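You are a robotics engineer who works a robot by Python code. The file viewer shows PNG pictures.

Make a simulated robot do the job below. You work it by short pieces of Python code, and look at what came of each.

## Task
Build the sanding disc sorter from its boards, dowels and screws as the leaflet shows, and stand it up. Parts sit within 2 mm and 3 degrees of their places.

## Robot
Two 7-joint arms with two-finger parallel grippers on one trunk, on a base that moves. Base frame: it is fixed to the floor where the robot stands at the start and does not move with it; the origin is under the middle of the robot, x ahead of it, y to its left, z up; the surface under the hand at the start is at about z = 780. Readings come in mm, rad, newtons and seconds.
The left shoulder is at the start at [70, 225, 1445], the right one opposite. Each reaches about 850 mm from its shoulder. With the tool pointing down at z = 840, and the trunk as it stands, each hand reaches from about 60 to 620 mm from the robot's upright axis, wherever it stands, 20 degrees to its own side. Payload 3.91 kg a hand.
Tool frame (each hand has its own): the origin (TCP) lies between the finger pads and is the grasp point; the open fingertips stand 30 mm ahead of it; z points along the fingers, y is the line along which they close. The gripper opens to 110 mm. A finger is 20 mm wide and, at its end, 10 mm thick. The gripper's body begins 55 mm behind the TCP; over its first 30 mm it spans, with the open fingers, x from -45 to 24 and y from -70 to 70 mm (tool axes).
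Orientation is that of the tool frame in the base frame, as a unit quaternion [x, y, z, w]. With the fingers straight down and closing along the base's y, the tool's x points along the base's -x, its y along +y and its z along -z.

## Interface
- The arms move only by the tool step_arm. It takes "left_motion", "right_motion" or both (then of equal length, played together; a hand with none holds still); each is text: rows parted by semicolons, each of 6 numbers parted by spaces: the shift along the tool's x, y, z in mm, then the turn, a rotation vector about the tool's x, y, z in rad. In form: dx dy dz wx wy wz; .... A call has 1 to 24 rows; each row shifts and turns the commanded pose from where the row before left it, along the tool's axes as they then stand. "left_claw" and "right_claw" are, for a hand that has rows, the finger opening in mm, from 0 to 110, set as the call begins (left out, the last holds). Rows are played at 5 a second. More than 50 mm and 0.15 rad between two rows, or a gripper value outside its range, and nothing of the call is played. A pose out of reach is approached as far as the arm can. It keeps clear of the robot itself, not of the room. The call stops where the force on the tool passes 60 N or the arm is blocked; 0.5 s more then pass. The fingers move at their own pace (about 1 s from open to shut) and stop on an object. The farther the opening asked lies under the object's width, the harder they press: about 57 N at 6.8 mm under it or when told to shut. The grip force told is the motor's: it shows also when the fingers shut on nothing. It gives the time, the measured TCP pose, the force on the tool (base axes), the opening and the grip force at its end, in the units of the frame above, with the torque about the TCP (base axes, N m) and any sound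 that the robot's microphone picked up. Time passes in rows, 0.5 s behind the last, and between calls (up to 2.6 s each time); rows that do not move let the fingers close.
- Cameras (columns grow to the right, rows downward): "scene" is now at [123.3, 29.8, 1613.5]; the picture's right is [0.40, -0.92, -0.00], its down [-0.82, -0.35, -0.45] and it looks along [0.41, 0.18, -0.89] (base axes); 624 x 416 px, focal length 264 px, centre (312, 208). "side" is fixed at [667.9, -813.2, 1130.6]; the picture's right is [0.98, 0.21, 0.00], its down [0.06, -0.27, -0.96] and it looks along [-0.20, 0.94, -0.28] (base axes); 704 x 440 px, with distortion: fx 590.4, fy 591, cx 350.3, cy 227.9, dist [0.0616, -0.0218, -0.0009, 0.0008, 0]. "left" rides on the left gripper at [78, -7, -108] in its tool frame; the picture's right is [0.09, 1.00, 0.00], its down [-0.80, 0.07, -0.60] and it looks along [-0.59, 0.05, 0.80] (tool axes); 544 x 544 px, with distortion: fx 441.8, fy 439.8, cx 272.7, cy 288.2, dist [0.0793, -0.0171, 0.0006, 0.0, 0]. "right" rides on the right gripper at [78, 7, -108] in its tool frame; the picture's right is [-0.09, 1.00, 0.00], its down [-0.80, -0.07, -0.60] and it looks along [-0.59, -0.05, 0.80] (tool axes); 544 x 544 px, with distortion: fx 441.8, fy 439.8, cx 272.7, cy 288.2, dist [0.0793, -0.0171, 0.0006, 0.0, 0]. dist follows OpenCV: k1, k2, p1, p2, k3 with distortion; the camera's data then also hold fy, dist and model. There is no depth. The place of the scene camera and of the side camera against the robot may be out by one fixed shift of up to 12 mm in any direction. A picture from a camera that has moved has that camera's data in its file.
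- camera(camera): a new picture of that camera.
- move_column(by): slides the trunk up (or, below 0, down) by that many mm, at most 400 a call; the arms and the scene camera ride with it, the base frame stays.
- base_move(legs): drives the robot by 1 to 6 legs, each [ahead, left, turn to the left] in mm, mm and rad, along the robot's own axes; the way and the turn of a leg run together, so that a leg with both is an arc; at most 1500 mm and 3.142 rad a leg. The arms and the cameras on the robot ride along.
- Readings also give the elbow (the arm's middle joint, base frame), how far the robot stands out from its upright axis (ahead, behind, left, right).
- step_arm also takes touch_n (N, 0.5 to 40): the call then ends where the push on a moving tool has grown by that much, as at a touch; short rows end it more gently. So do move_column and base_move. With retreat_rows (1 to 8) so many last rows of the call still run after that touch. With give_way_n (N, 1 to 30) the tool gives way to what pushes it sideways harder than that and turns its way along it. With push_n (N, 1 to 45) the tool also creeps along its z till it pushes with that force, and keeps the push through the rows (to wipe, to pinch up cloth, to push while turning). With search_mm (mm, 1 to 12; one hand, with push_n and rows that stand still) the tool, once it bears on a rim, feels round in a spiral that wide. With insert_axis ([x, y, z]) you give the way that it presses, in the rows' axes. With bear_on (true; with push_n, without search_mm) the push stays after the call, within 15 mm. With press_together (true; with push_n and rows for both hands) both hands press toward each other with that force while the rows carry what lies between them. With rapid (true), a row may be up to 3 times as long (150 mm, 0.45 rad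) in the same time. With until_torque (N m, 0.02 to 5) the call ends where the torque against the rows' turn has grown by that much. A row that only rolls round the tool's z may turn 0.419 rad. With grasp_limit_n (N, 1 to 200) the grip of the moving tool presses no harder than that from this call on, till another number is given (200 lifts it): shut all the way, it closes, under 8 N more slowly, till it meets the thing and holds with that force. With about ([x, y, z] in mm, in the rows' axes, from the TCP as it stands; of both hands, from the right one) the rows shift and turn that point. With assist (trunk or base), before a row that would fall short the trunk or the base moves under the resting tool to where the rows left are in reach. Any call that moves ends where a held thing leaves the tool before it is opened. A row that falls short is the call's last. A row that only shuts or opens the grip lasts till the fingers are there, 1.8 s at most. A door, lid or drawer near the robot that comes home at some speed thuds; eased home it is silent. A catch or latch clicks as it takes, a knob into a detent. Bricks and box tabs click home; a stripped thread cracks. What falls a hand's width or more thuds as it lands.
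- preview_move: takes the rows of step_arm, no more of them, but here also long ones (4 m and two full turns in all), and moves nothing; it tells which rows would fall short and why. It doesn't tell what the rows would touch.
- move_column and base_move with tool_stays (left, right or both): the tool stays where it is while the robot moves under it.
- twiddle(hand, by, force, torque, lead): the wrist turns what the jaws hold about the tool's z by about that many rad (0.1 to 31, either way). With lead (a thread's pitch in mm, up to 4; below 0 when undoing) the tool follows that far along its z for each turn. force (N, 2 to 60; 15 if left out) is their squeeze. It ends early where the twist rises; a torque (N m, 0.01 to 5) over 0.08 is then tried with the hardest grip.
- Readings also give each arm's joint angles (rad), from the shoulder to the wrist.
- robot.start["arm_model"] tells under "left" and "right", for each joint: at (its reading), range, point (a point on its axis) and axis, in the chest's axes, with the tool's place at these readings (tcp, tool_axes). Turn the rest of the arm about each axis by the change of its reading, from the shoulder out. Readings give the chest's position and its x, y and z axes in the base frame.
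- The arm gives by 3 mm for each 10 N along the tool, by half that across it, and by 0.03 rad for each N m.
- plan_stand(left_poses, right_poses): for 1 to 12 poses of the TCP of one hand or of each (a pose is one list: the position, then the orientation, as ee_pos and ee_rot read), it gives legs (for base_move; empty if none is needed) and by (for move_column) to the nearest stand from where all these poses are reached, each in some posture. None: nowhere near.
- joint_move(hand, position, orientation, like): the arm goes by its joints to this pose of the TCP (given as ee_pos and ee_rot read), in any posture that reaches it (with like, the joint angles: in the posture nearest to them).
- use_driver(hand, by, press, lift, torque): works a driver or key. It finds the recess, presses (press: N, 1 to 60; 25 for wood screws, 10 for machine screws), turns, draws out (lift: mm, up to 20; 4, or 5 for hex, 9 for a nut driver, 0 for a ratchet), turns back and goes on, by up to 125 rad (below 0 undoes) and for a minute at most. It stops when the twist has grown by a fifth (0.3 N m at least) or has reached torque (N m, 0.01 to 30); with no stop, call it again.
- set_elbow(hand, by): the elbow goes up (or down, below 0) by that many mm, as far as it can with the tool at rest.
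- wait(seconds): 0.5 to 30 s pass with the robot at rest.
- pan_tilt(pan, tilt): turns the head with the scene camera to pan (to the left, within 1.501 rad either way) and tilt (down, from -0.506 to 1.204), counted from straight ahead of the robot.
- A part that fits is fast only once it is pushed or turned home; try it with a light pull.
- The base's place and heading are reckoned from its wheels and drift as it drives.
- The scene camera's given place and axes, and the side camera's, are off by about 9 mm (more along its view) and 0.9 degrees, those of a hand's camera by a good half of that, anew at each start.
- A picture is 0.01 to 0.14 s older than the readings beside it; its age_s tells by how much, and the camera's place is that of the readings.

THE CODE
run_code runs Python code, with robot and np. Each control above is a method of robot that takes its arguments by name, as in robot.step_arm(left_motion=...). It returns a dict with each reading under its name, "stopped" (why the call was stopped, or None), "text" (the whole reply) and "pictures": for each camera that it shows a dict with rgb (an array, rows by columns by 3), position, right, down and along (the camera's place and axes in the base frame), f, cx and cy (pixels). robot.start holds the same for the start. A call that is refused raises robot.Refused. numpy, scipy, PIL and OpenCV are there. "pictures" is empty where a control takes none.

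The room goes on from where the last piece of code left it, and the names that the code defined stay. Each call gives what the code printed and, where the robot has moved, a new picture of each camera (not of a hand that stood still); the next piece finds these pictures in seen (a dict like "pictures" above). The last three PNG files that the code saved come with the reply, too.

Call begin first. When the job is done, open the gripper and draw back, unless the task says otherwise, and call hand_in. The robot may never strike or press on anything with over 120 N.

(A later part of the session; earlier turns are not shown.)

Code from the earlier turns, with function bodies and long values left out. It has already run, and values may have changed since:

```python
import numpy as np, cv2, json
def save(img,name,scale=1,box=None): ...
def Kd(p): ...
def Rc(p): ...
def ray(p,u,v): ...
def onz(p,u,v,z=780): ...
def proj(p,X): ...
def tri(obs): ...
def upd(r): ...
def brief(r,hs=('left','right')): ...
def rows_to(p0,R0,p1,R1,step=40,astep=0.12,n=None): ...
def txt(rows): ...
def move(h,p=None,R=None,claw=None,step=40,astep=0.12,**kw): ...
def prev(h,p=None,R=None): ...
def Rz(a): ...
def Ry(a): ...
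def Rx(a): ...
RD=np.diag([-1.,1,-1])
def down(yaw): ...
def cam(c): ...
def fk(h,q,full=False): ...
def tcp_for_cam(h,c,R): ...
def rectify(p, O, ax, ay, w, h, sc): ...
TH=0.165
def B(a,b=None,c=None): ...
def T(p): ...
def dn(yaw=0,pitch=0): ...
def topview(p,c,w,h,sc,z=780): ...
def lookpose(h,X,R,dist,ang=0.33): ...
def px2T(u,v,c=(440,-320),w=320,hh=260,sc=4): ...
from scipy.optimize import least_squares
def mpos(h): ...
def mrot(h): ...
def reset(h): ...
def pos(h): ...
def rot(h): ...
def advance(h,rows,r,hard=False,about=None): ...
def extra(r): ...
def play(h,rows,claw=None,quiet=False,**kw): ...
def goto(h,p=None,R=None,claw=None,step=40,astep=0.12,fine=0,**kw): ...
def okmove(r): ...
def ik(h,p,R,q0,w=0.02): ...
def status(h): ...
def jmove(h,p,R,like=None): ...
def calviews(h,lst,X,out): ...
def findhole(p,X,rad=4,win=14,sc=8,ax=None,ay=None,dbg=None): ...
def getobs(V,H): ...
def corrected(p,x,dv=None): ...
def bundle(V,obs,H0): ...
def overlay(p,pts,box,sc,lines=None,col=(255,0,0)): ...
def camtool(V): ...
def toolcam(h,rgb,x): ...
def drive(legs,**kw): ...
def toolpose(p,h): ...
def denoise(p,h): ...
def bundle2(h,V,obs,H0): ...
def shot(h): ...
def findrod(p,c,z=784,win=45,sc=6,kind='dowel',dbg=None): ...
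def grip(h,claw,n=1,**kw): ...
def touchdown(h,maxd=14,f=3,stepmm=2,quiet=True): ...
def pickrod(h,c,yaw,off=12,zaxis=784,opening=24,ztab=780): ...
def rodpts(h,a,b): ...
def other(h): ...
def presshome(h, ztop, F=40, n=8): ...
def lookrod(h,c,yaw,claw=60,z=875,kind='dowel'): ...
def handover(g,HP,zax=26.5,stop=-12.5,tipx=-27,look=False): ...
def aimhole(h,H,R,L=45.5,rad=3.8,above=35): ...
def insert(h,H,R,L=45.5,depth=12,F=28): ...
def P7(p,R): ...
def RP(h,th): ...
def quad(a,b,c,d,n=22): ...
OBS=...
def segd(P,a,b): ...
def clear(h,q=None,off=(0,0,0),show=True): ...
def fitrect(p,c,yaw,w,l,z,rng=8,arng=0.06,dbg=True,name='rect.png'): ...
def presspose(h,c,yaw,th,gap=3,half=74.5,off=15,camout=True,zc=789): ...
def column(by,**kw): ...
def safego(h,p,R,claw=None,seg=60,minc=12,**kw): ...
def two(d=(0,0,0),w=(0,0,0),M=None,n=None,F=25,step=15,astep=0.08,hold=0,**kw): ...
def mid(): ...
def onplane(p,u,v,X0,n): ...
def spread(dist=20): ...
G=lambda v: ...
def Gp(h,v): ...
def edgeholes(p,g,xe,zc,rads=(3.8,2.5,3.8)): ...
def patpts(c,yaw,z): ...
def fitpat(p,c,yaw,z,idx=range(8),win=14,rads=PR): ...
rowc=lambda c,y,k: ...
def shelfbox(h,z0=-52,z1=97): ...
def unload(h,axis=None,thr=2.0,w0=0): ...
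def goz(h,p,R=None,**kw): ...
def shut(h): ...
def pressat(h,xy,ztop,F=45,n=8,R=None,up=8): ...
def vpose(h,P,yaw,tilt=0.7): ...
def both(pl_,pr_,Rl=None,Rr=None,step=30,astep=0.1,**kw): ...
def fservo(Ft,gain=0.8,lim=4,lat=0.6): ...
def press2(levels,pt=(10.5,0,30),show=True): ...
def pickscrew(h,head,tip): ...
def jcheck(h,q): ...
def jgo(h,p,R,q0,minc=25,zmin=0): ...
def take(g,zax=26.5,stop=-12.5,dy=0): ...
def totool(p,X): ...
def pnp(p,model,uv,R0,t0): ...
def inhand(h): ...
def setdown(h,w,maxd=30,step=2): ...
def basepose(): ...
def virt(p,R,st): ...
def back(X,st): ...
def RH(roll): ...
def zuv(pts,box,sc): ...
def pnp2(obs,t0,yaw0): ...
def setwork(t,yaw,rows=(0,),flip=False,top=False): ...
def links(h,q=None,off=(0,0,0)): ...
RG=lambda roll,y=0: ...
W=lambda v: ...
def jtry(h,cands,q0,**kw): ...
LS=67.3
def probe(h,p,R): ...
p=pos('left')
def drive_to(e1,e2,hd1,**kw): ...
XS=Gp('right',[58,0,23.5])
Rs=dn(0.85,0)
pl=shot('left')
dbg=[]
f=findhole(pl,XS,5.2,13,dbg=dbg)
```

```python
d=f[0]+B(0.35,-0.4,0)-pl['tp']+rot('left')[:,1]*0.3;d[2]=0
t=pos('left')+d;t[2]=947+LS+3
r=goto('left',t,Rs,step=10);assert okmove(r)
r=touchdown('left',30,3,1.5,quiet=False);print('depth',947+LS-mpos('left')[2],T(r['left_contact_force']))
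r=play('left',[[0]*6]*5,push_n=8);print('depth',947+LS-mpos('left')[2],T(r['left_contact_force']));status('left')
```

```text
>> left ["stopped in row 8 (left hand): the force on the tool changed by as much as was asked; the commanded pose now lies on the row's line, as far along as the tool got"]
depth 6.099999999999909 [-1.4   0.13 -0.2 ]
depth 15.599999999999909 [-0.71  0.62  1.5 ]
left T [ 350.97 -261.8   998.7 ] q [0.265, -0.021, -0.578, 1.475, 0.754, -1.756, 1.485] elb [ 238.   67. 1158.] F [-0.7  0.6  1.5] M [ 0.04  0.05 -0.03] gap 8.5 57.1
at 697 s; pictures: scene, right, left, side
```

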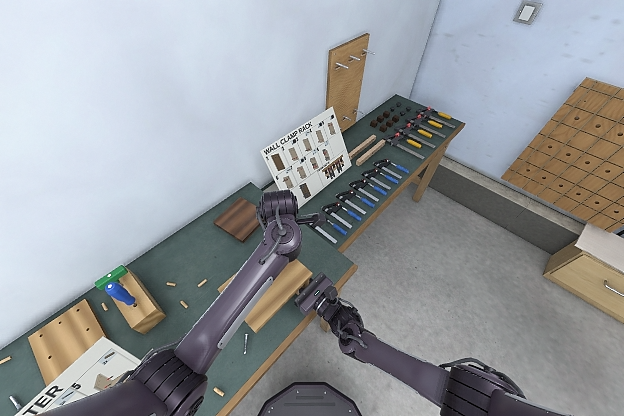

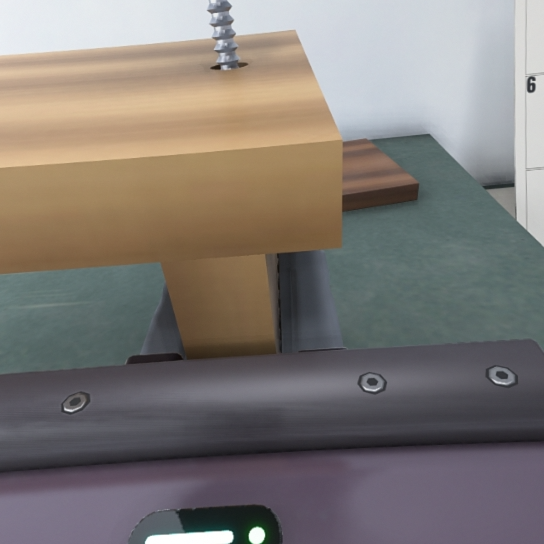

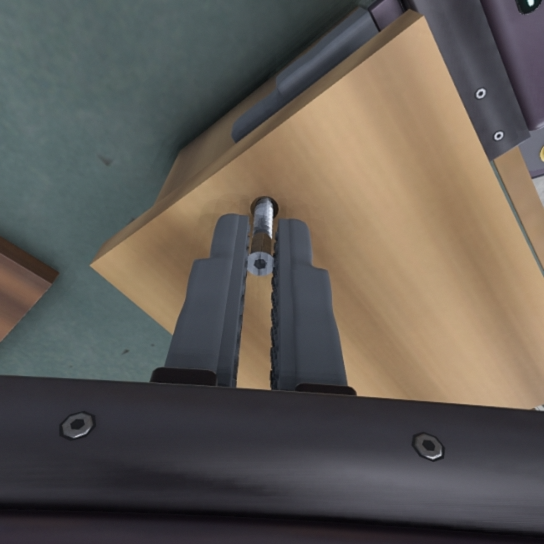

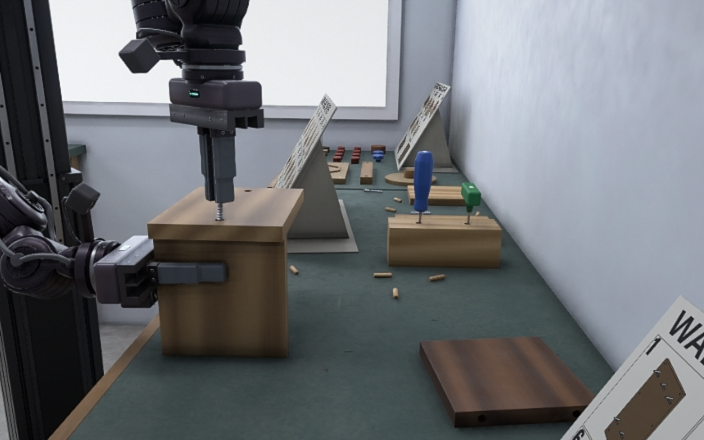

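```python
r=play('left',[[0]*6]*8,push_n=8);print('depth',947+LS-mpos('left')[2],T(r['left_contact_force']))
r=upd(robot.twiddle(hand='left',by=9,force=30,lead=3));reset('left');print(extra(r));print('depth',947+LS-mpos('left')[2]);status('left');status('right')
```

```text
depth 20.59999999999991 [-2.61  1.96  7.2 ]
['fingers rolled: 9.006', 'strokes: 5']
depth 21.5
left T [ 352.51 -264.09  992.8 ] q [0.3, -0.026, -0.621, 1.415, 0.935, -1.754, 1.77] elb [ 242.   57. 1165.] F [0.3 0.  1. ] M [ 0.01 -0.03  0.02] gap 16.4 0.0
right T [ 326.5 -262.6  889.3] q [0.229, 0.108, -1.114, 0.705, 0.393, 0.773, -2.608] elb [-100. -229. 1154.] F [ 0.6 -1.2 -5.9] M [-0.31  0.04 -0.03] gap 17.5 57.0
at 740 s; pictures: scene, left, side
```

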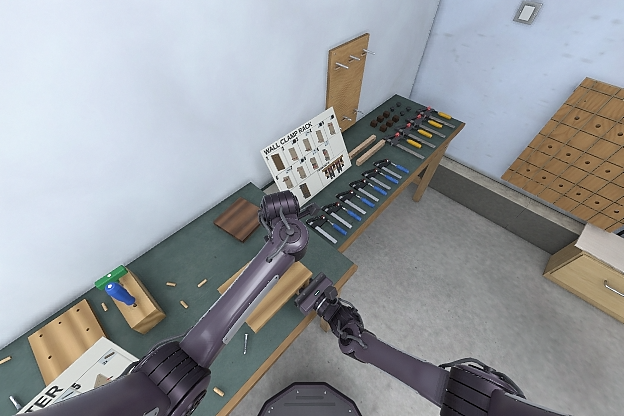

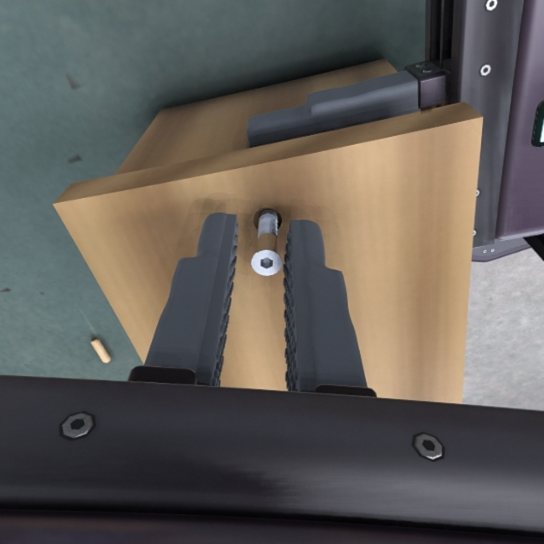

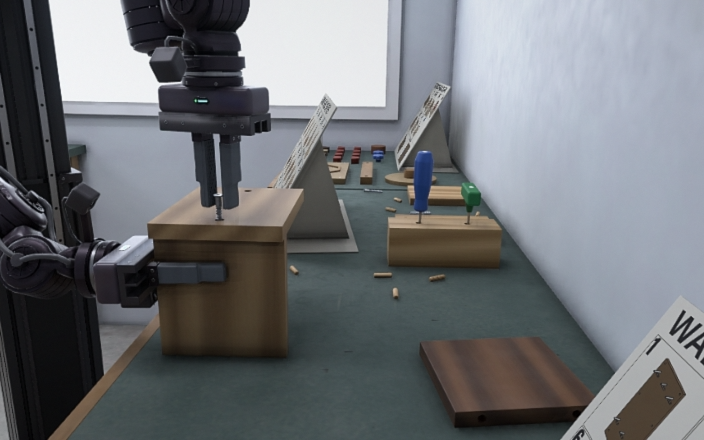

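```python
r=goz('left',pos('left')+[0,0,55],Rs,claw=60);status('left')
pl=shot('left');HEAD=pl
print(safego('left',B(480,-80,1060),Rz(TH-0.6)@Ry(-0.15)@Rz(1.9)@RD));status('left')
print(safego('left',B(640,40,1040),dn(np.pi/2,0)));status('left');clear('left')
pa=shot('left')
print(safego('left',B(690,80,1030),dn(np.pi/2,0)));status('left');clear('left')
pb=shot('left')
save(np.hstack([overlay(pa,[],(60,60,460,380),2),overlay(pb,[],(60,60,460,380),2)]),'a.png')
```

```text
left T [ 352.6  -264.17 1048.27] q [0.335, 0.052, -0.653, 1.585, 0.764, -1.909, 1.543] elb [ 266.   67. 1166.] F [ 0.7 -0.1  0.1] M [ 0.02 -0.    0.01] gap 60.2 0.0
True
left T [ 480.04  -80.32 1060.32] q [-0.014, 0.305, -0.202, 1.957, 0.962, -1.852, 1.419] elb [ 260.  194. 1155.] F [-0.4  0.9  0.3] M [-0.01 -0.01  0.  ] gap 60.2 0.1
True
left T [ 639.79   40.17 1039.85] q [0.248, 0.325, 0.271, 1.44, 0.876, -1.878, 1.185] elb [ 319.  149. 1173.] F [ 0.1 -0.  -1. ] M [ 0.03 -0.   -0.02] gap 60.2 0.2
left clear [(55, 'finger', 'blue'), (76, 'finger', 'blue'), (94, 'body', 'wall')]
True
left T [ 689.83   79.43 1029.62] q [0.382, 0.342, 0.421, 1.216, 0.794, -1.758, 1.082] elb [ 347.  133. 1191.] F [-0.  -0.2 -0.1] M [-0.03  0.    0.  ] gap 60.2 0.1
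left clear [(39, 'finger', 'blue'), (44, 'body', 'wall'), (71, 'wrist', 'wall')]
at 752 s; pictures: scene, left, side, a.png
```

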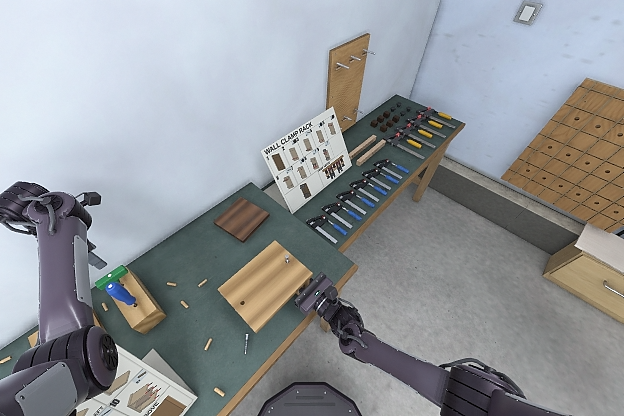

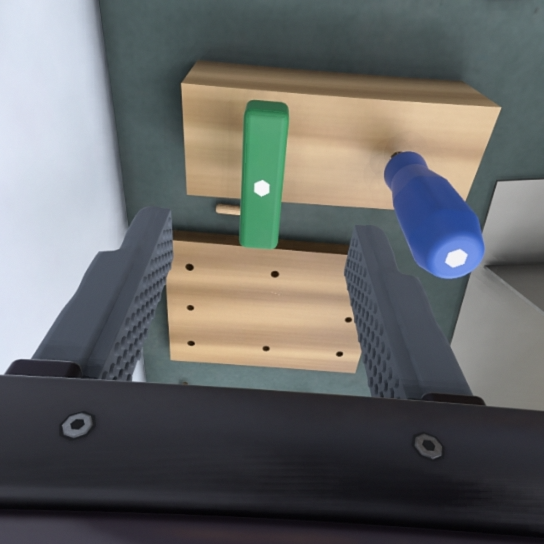

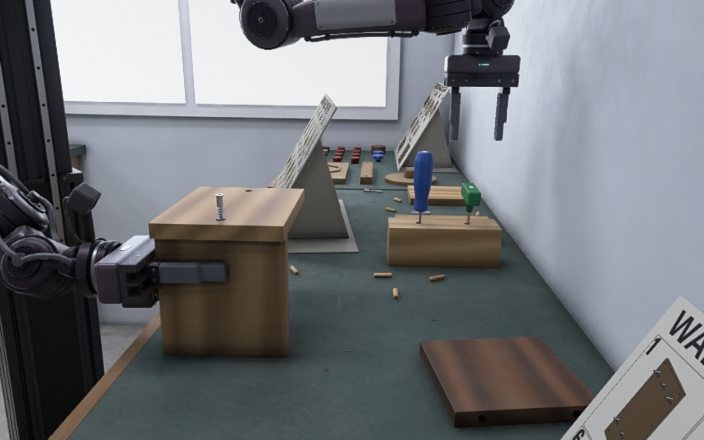

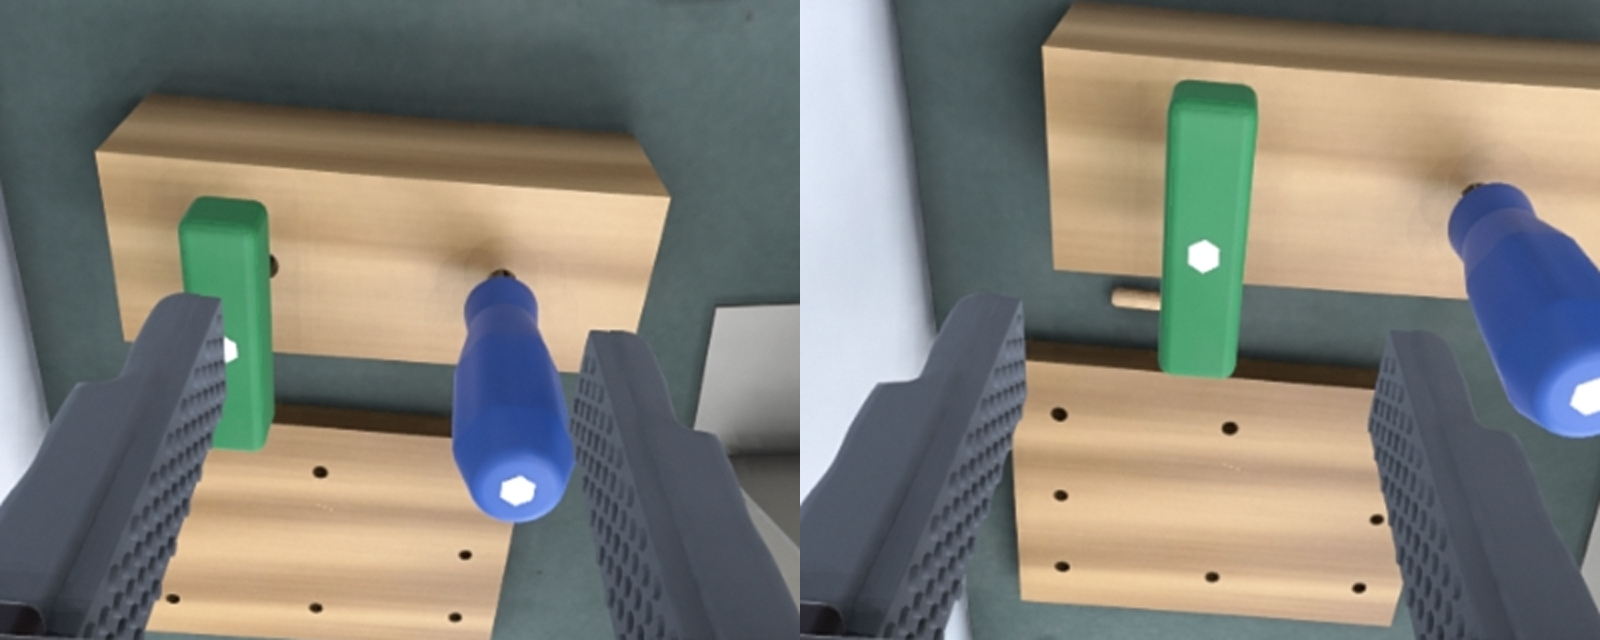

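```python
g,e=tri([(pa,171,234.8),(pb,261.5,187.8)]);print('green',T(g),e)
b,e=tri([(pa,318.5,304.8),(pb,456,257.8)]);print('blue',T(b),e)
k,e=tri([(pa,60+97/2,60+151/2),(pb,60+243/2,60+46/2)]);print('block corner',T(k),e)
print('green hole',T(onz(pa,60+268/2,60+266/2,k[2])),'blue hole',T(onz(pa,60+501/2,60+280/2,k[2])))
save(topview(pb,T(g)[:2],120,60,8,g[2]-3),'a.png')
sd=cam('side');save(sd,'b.png',7,(385,140,505,240))
```

```text
green [690.23  98.1  912.97] [0.5568569087535711, 0.5568569087534407]
blue [607.77  94.57 973.22] [0.27619870359137516, 0.276198703591308]
block corner [741.87  67.95 844.28] [0.7350899921840272, 0.7350899921839847]
green hole [686.46 103.2  844.28] blue hole [602.39 100.13 844.28]
at 752 s; pictures: a.png, b.png
```

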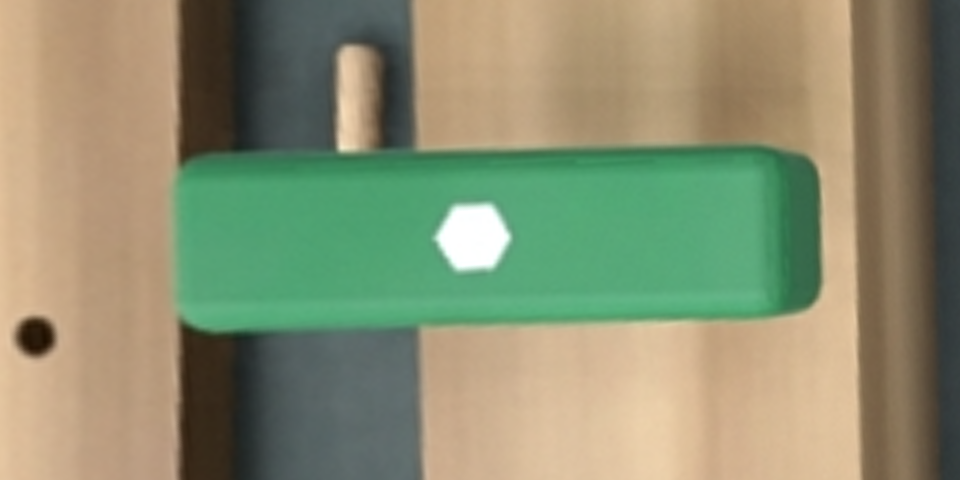

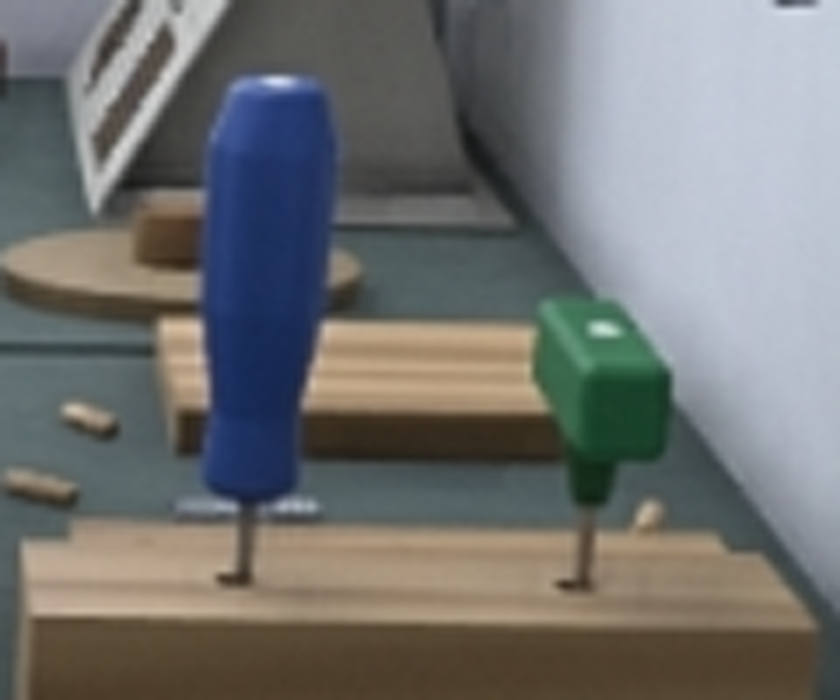

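```python
OBS['blue']=np.array([(607+15*np.cos(a),95+15*np.sin(a),z) for z in np.arange(880,976,12) for a in np.arange(0,6.2,0.5)])
OBS['green']=np.array([(690+i,98+j,z) for i in(-11,11) for j in np.arange(-38,39,9.5) for z in(891,913)])
OBS['block']=np.array([(i,j,845) for i in np.arange(555,745,19) for j in(68,102,136)])
print(safego('left',B(640,0,1030),dn(1.2,0.1)))
print(safego('left',B(630,10,930),dn(0.75,0.45)));status('left');clear('left')
pc=shot('left');save(overlay(pc,[g],(120,40,460,380),3),'a.png')
```

```text
True
True
left T [629.73   9.91 930.2 ] q [0.14, 0.326, -0.087, 1.285, 0.644, -1.379, 0.976] elb [ 297.  166. 1162.] F [ 0.5 -0.2  0.4] M [-0.01  0.    0.02] gap 60.2 0.0
left clear [(24, 'finger', 'blue'), (32, 'body', 'blue'), (59, 'finger', 'block')]
at 755 s; pictures: scene, left, side, a.png
```

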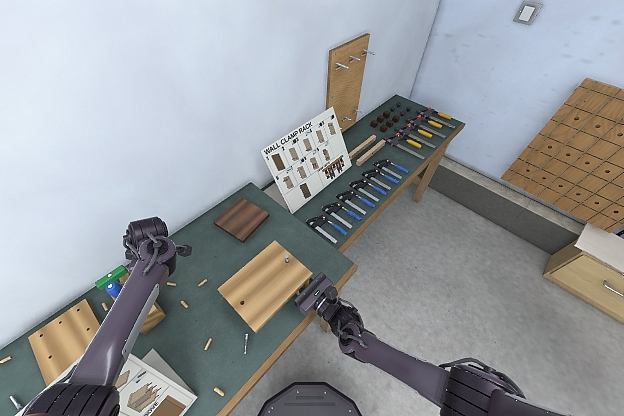

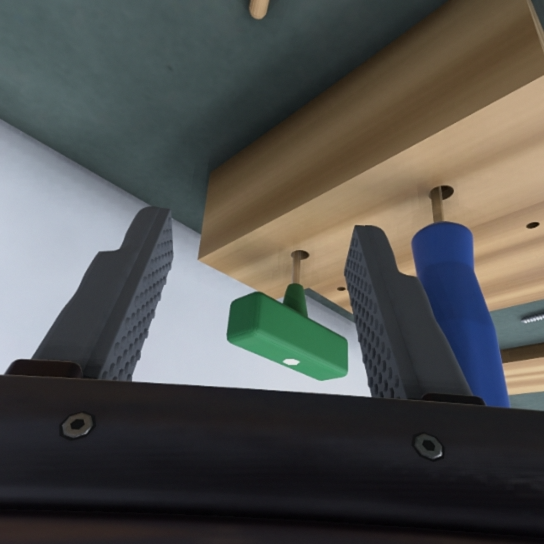

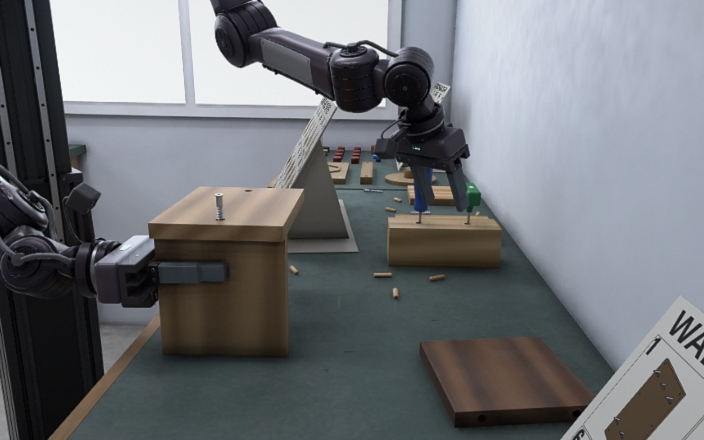

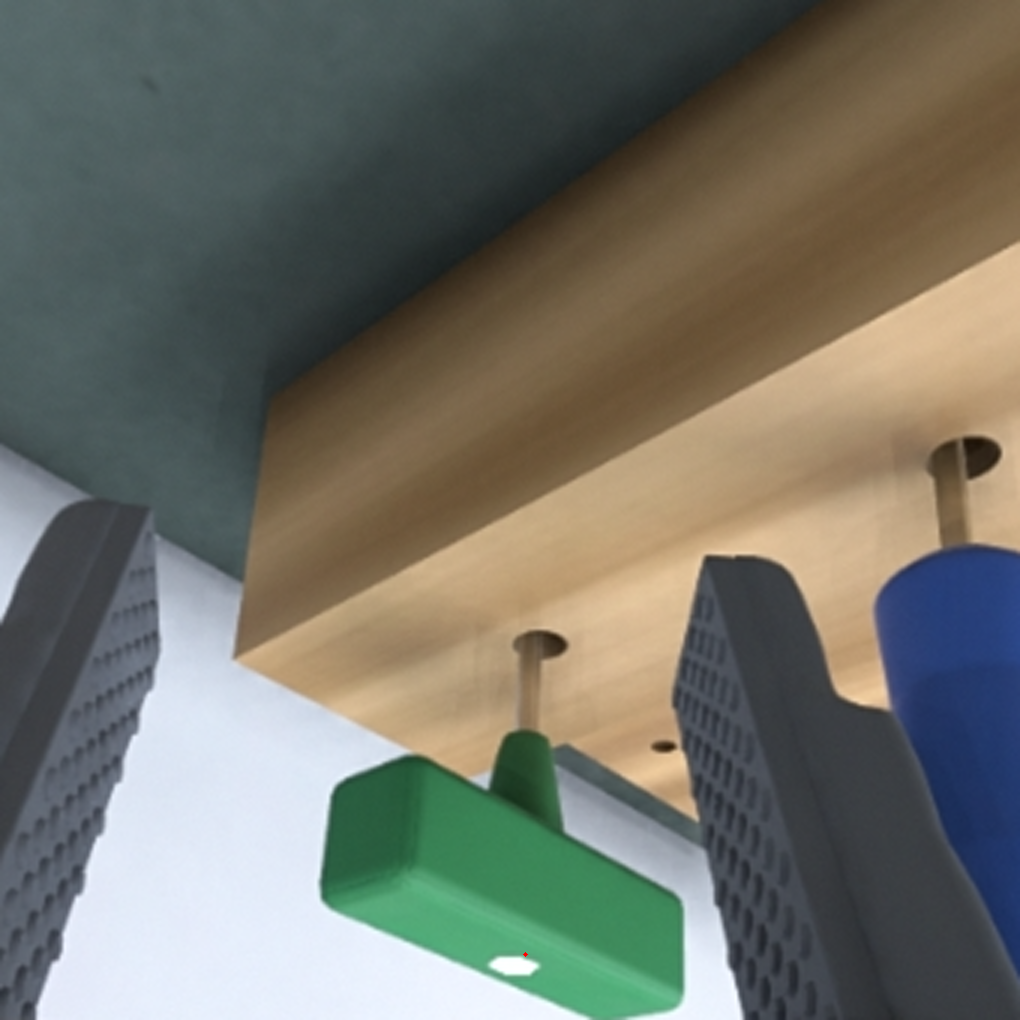

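```python
g,e=tri([(pa,171,234.8),(pb,261.5,187.8),(pc,291,361.3)]);print('green',T(g),e)
k,e=tri([(pa,108.3,135.3),(pb,181.3,82.8),(pc,198,259)]);print('block corner',T(k),e)
hz=k[2];hole=onz(pc,299.7,254.4,hz);print('hole',T(hole),'rim',T(onz(pc,290.7,254.4,hz)),T(onz(pc,308.7,254.4,hz)))
print('blue hole',T(onz(pc,441.4,192,hz)))
print('shaft line at block top',T(onz(pc,296.5,252,hz)),T(onz(pc,296.3,258,hz)))
print('shaft line at top',T(onz(pc,294.8,283,hz+22)),T(onz(pc,294.8,283,hz+26)))
```

```text
green [690.26  96.45 915.55] [1.043768165446314, 0.29220606938312216, 0.8150108673101113]
block corner [741.    66.17 849.04] [1.1784326526610818, 0.5895315681587553, 0.7163985683263513]
hole [689.53  99.72 849.04] rim [693.68  96.45 849.04] [685.4  102.99 849.04]
blue hole [604.41  98.35 849.04]
shaft line at block top [689.34  96.54 849.04] [693.66 101.59 849.04]
shaft line at top [688.17  94.31 871.04] [683.4   88.7  875.04]
at 755 s; pictures: none, as the robot has not moved
```

```python
print(safego('left',B(640,10,1030),dn(1.2,0.1)))
RK=Rz(TH)@Rx(0.012)@Rz(np.pi/2+0.02)@RD
print(safego('left',B(691,97,1020),RK,claw=40,minc=5));status('left')
r=goz('left',B(691,97,960),RK,step=15);status('left')
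pl=shot('left');gm=onz(pl,*proj(pl,B(690.3,97,915))[0],915)
im=topview(pl,(690.3,97),100,50,8,915);save(im,'a.png')
m=(im.min(2)>215);yy,xx=np.nonzero(m[120:280,300:500]);print(len(xx),690.3+25-(yy.mean()+120.5)/8,97+50-(xx.mean()+300.5)/8,T(pl['tp']))
print(probe('left',B(691,97,885),RK))
```

```text
True
True
left T [ 691.34   97.02 1019.85] q [0.375, 0.347, 0.454, 1.19, 0.803, -1.726, 1.058] elb [ 346.  136. 1188.] F [-0.2 -0.2  0.2] M [ 0.04 -0.01  0.  ] gap 40.2 0.1
left T [690.92  96.97 960.07] q [0.433, 0.271, 0.578, 1.023, 0.738, -1.511, 1.033] elb [ 346.  107. 1192.] F [-0.2 -0.1  0.4] M [-0.   -0.03 -0.01] gap 40.2 0.1
2993 690.6547652856665 97.42267373872369 [690.46  96.89 960.39]
('ok ', array([ 0.53,  0.27,  0.73,  0.71,  0.55, -1.23,  1.13]))
at 761 s; pictures: scene, left, side, a.png
```

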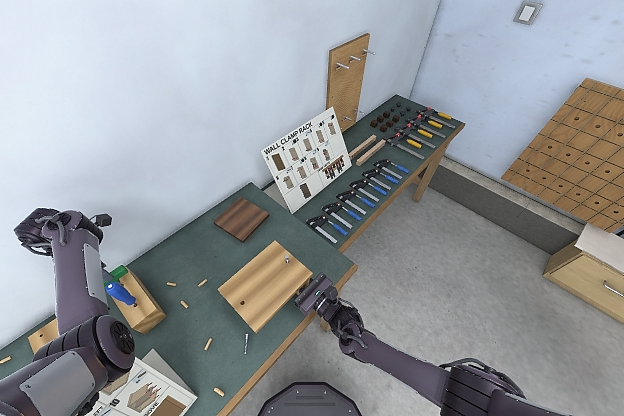

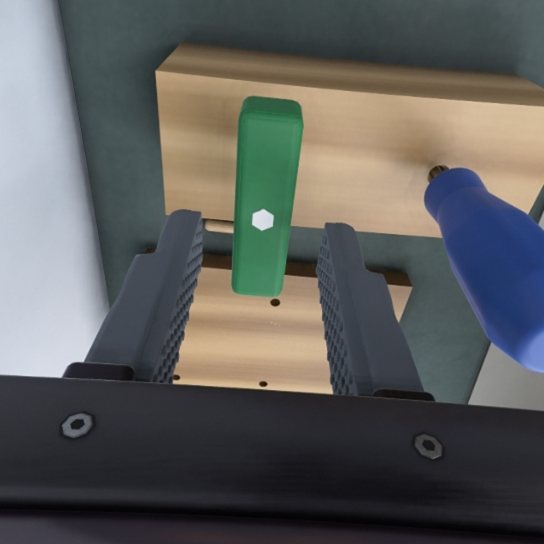

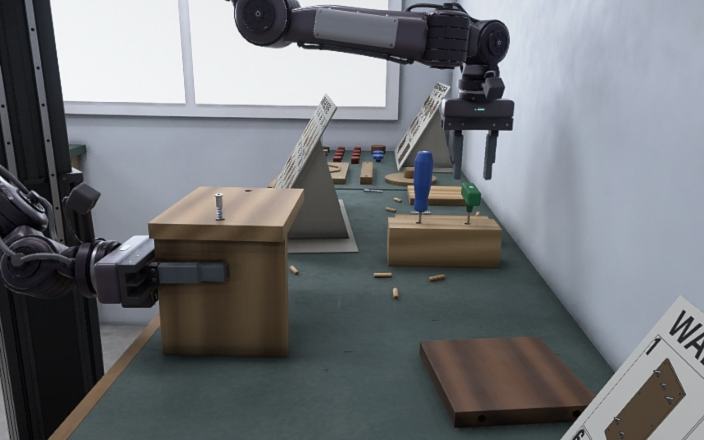

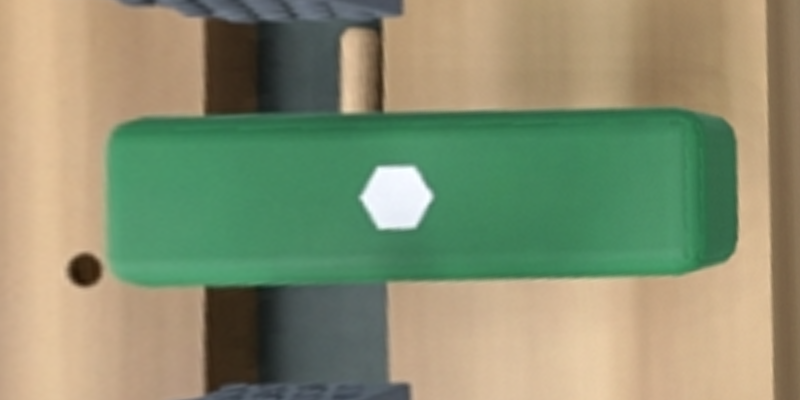

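```python
KEYP=pos('left')+B(-0.6,0.9,0);KEYP[2]=886
r=goto('left',KEYP,RK,step=8,touch_n=3);status('left')
r=grip('left',0,4);status('left');KEYHOME=(pos('left'),rot('left'));KEYBASE=basepose()
r=goto('left',pos('left')+[0,0,70],RK,step=6,touch_n=8);status('left')
r=goz('left',pos('left')+[0,0,40],RK,step=15)
pl=shot('left');sd=cam('side');save(sd,'b.png',6,(420,90,540,240))
```

```text
left T [690.22  98.11 885.92] q [0.518, 0.255, 0.749, 0.744, 0.585, -1.23, 1.08] elb [ 357.   95. 1199.] F [ 0.4 -0.6 -0.1] M [ 0.01 -0.02  0.03] gap 40.2 0.1
left T [690.21  98.4  885.77] q [0.52, 0.258, 0.749, 0.737, 0.583, -1.229, 1.08] elb [ 355.   95. 1199.] F [ 0.7 -0.   0.8] M [0.06 0.05 0.03] gap 21.3 57.4
left T [689.99  98.25 955.55] q [0.436, 0.262, 0.599, 1.014, 0.749, -1.492, 1.011] elb [ 343.  106. 1189.] F [-0.8 -0.2 -0.2] M [ 0.01 -0.01  0.03] gap 21.3 57.2
at 771 s; pictures: scene, left, side, b.png
```

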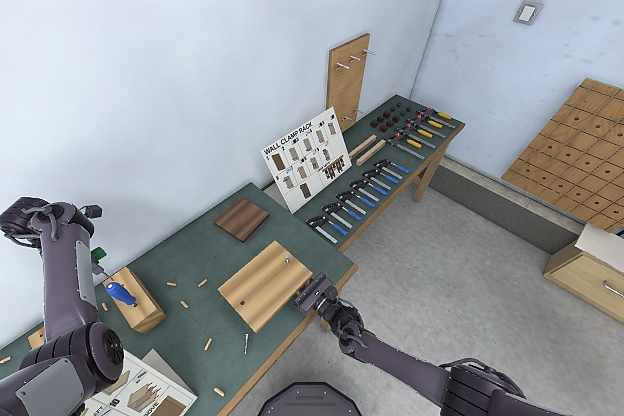

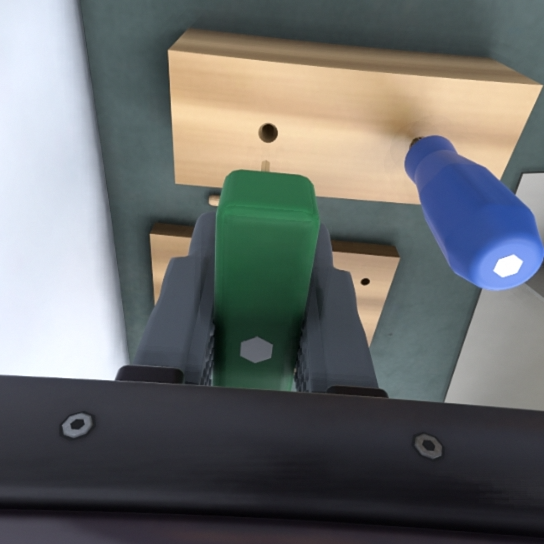

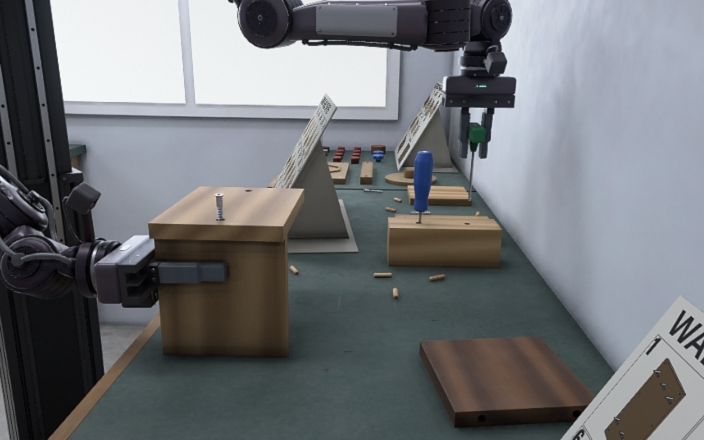

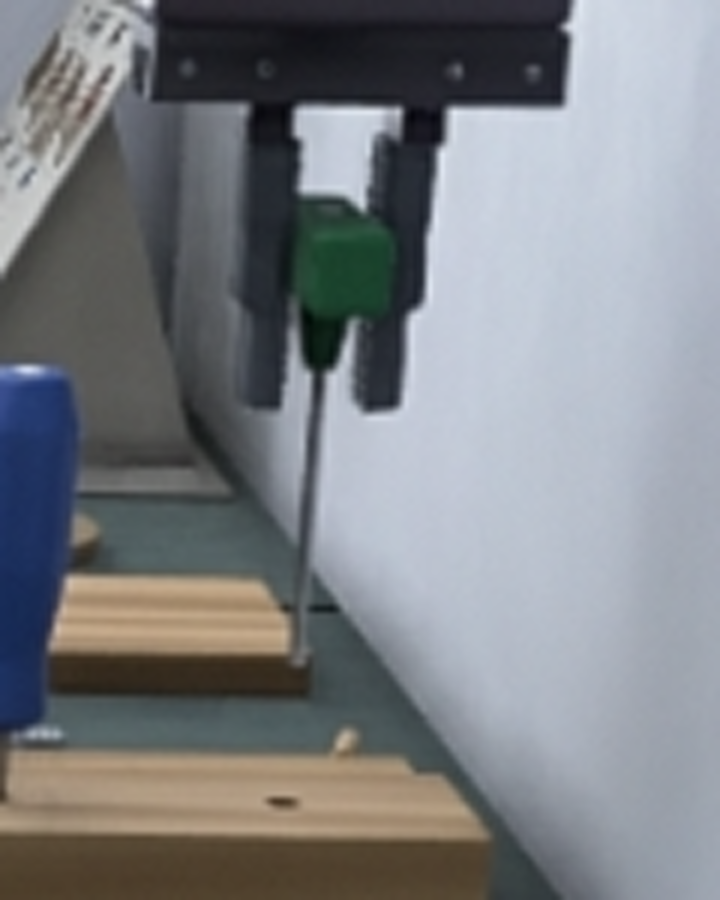

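```python
f=findhole(pl,B(687,100,849),4.8,12);print(f and (T(f[0]),f[1]));KEYHOLE=f[0]+pos('left')-pl['tp']
r=goz('left',B(680,60,1075),dn(1.5,0.1));clear('left')
print(safego('left',B(500,-130,1110),Rz(TH-0.7)@Ry(-0.3)@Rz(2.0)@RD));status('left')
r=upd(robot.set_elbow(hand='left',by=-60));reset('left');status('left')
reset('right');r=play('right',[np.r_[rot('right').T@[0,0,-1.5],0,0,0],np.zeros(6)]);status('right')
RDv=dn(0.75,0)
print(probe('left',XS+B(30,6,125),RDv))
r=goz('left',XS+B(30,6,125),RDv);status('left')
r=touchdown('left',34,3,1.5);print(T(mpos('left')),'length',mpos('left')[2]-947)
pr=shot('right');pl=shot('left')
r=goz('left',pos('left')+[0,0,8],RDv)
save(np.hstack([overlay(pr,[],(170,0,290,120),5),overlay(pl,[],(220,110,340,230),5)]),'a.png')
```

```text
(array([689.25, 100.9 , 849.  ]), np.float64(5.17496551419578))
left clear [(54, 'body', 'wall'), (82, 'wrist', 'wall'), (88, 'neck', 'wall')]
True
left T [ 500.05 -130.21 1110.22] q [0.129, 0.316, -0.274, 1.962, 1.004, -1.833, 1.454] elb [ 290.  164. 1160.] F [-0.1 -0.5 -1.2] M [-0.02  0.01  0.01] gap 21.3 56.7
left T [ 500.01 -130.8  1111.2 ] q [0.035, 0.096, -0.012, 2.019, 0.305, -1.761, 1.847] elb [ 230.  145. 1146.] F [ 0.1  0.5 -0.4] M [-0.02 -0.01  0.01] gap 21.3 57.1
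right T [ 326.36 -262.83  889.05] q [0.23, 0.099, -1.11, 0.689, 0.393, 0.784, -2.606] elb [ -98. -229. 1153.] F [-4.5 -0.2  4.6] M [-0.24 -0.28  0.07] gap 17.5 56.8
('ok ', array([ 0.28, -0.05, -0.35,  1.64,  0.14, -1.92,  1.79]))
left T [ 378.72 -256.42 1071.37] q [0.265, -0.033, -0.372, 1.66, 0.173, -1.922, 1.773] elb [ 239.   61. 1157.] F [ 0.3  0.4 -0.3] M [0.01 0.01 0.  ] gap 21.3 57.1
[ 377.98 -257.28 1053.  ] length 106.0
at 787 s; pictures: scene, left, side, a.png
```

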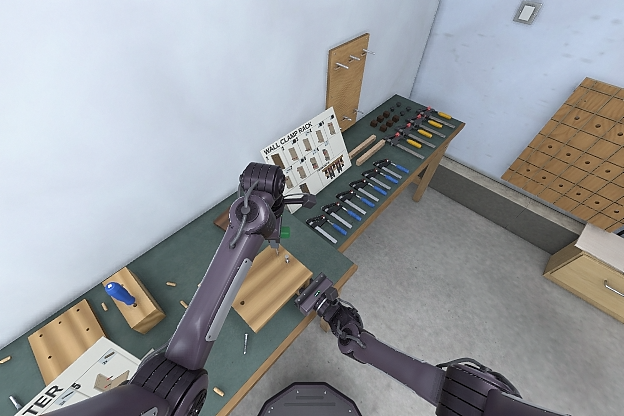

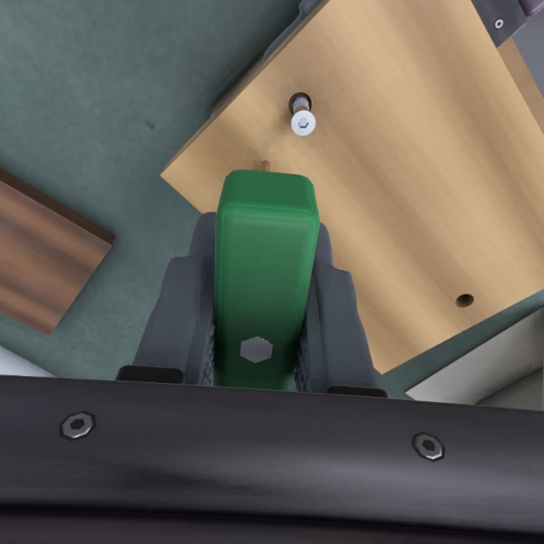

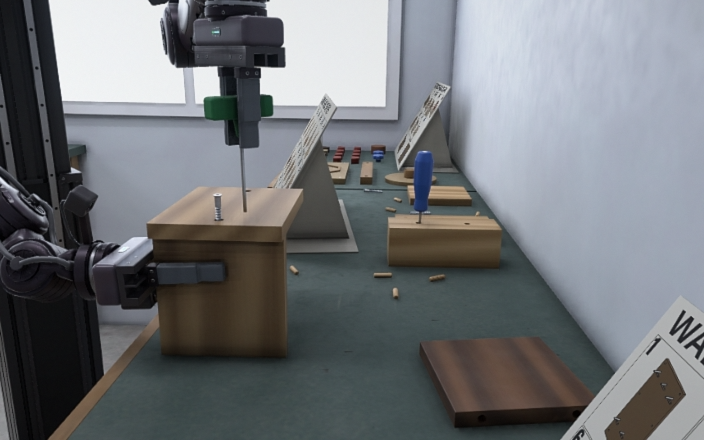

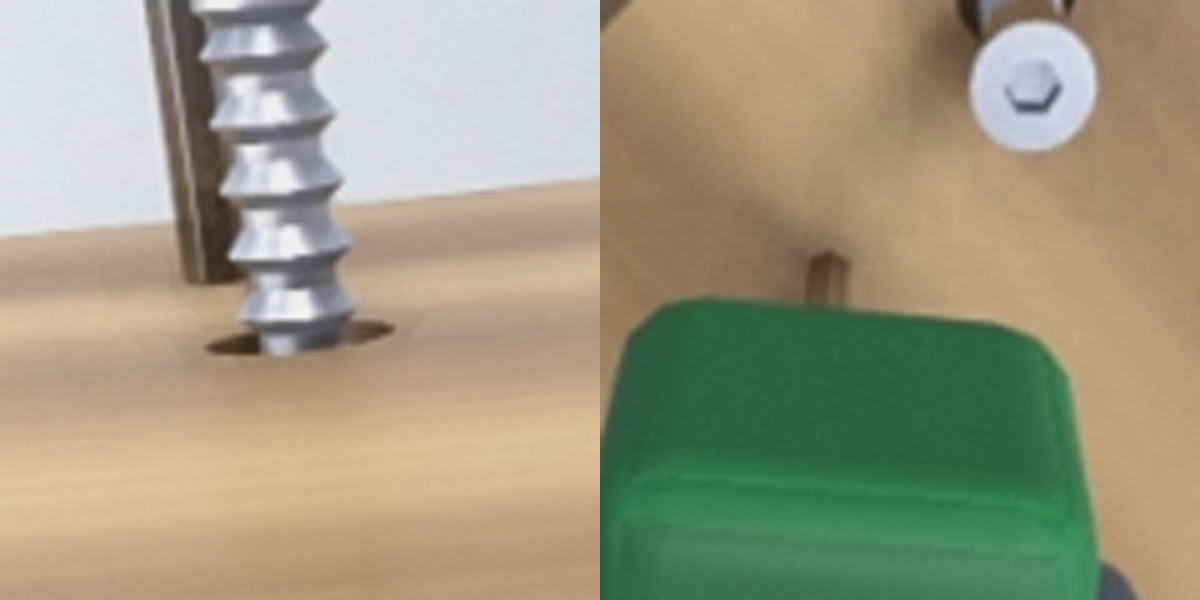

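```python
def intool(p,u,v,z):
    X=onplane(p,u,v,p['tp']+p['tR'][:,2]*z,p['tR'][:,2]);return totool(p,X)
KT=intool(pl,265.2,159.2,106)-[2.3,0,0];print('tip',KT,'top mark',intool(pl,256.5,349.5,-29))
def findhead(p,X,dbg=None):
    im=topview(p,T(X)[:2],24,24,12,X[2]);f=cv2.GaussianBlur(im.astype(np.float32),(0,0),1.5);g=f[...,2]-f[...,0]*0.8
    m=(g>0.5*(np.percentile(g,93)+np.percentile(g,30))).astype(np.uint8)
    k=cv2.getStructuringElement(cv2.MORPH_ELLIPSE,(61,61));m=cv2.morphologyEx(m,cv2.MORPH_CLOSE,cv2.getStructuringElement(cv2.MORPH_ELLIPSE,(31,31)))
    cs,_=cv2.findContours(m,cv2.RETR_EXTERNAL,cv2.CHAIN_APPROX_NONE);c=max(cs,key=cv2.contourArea)[:,0].astype(float)
    cen=np.array(np.unravel_index(cv2.distanceTransform(cv2.drawContours(np.zeros_like(m),[c.astype(np.int32)],-1,1,-1),cv2.DIST_L2,5).argmax(),m.shape))[::-1]
    s_=least_squares(lambda x:np.hypot(*(c-x[:2]).T)-x[2],np.r_[cen,58.],loss='cauchy',f_scale=1.0)
    cv2.circle(im,(int(round(s_.x[0])),int(round(s_.x[1]))),int(round(s_.x[2])),(255,0,0),1);save(im,'head.png',1.5)
    return X+B(12-(s_.x[1]+.5)/12,12-(s_.x[0]+.5)/12,0),s_.x[2]/12
fh=findhole(HEAD,XS,5.2,13);print('hole earlier',fh and T(fh[0]))
hd0=tri([(pl,220+433.5/5-.5,110+86.5/5-.5),(shot('left'),303,122.5)]);print(T(hd0[0]))
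Xh,rr=findhead(pl,B(350,-262,975.5));print('head',T(Xh),rr,'tool',T(pl['tp']))
Xb=onz(pl,*proj(pl,Xh)[0],975.5)
t=Xh-RDv@KT+[0,0,6];print(T(t),probe('left',t,RDv))
```

```text
tip [ -1.68  -0.23 106.  ] top mark [  6.27  -0.18 -29.  ]
hole earlier None
[ 351.2  -260.95  966.87]
head [ 349.93 -263.29  975.5 ] 4.995063899310444 tool [ 378.17 -256.58 1053.16]
[ 348.54 -264.26 1087.5 ] ('ok ', array([ 0.28, -0.05, -0.44,  1.69,  0.19, -1.97,  1.83]))
at 787 s; pictures: scene, side, head.png
```

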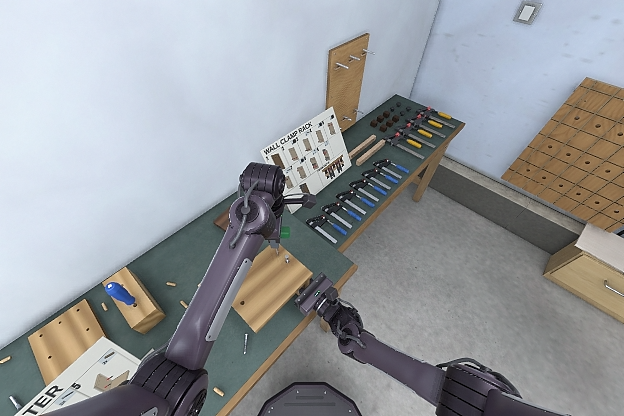

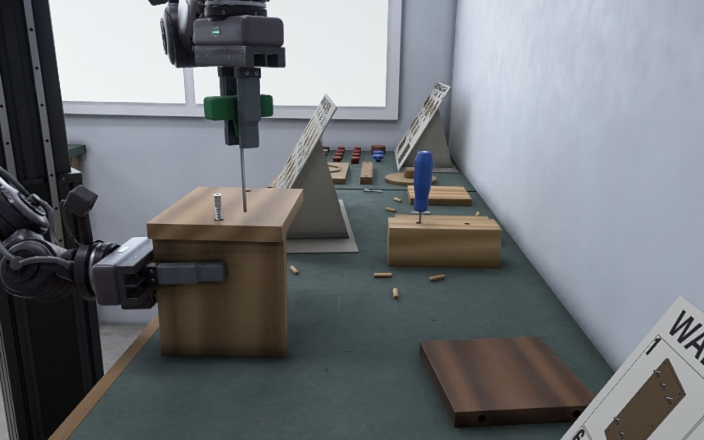

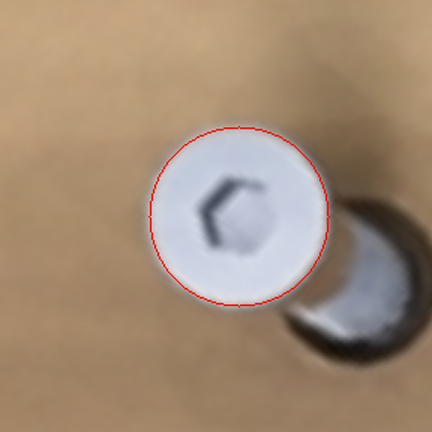

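```python
r=goz('left',np.r_[pos('left')[:2],1090],RDv)
r=goz('left',t+B(6,5,0),RDv);pl=shot('left')
Xh,rr=findhead(pl,Xh);print(T(Xh),rr)
t=Xh-RDv@KT+(pos('left')-pl['tp']);t[2]=975.5+106+5
r=goto('left',t,RDv);status('left');status('right');print([l for l in r['text'].split('\n') if 'allow' in l])
pl=shot('left');sd=cam('side');save(np.hstack([overlay(pl,[],(225,115,305,215),6),overlay(sd,[],(180,130,260,230),6)]),'a.png')
```

```text
[ 349.18 -262.37  975.5 ] 5.013236047030925
left T [ 348.38 -263.51 1086.15] q [0.271, -0.04, -0.449, 1.705, 0.199, -1.976, 1.829] elb [ 237.   62. 1160.] F [ 0.2 -0.4 -2.1] M [-0.01  0.02 -0.02] gap 21.3 57.3
right T [ 326.36 -262.83  889.05] q [0.229, 0.098, -1.105, 0.684, 0.396, 0.801, -2.606] elb [ -98. -229. 1150.] F [-0.7 -1.1 -4.5] M [-0.28 -0.02 -0.01] gap 17.5 56.7
["left joints allow a turn about the tool's z of: [0.873, -1.396]"]
at 791 s; pictures: scene, left, side, head.png, a.png
```

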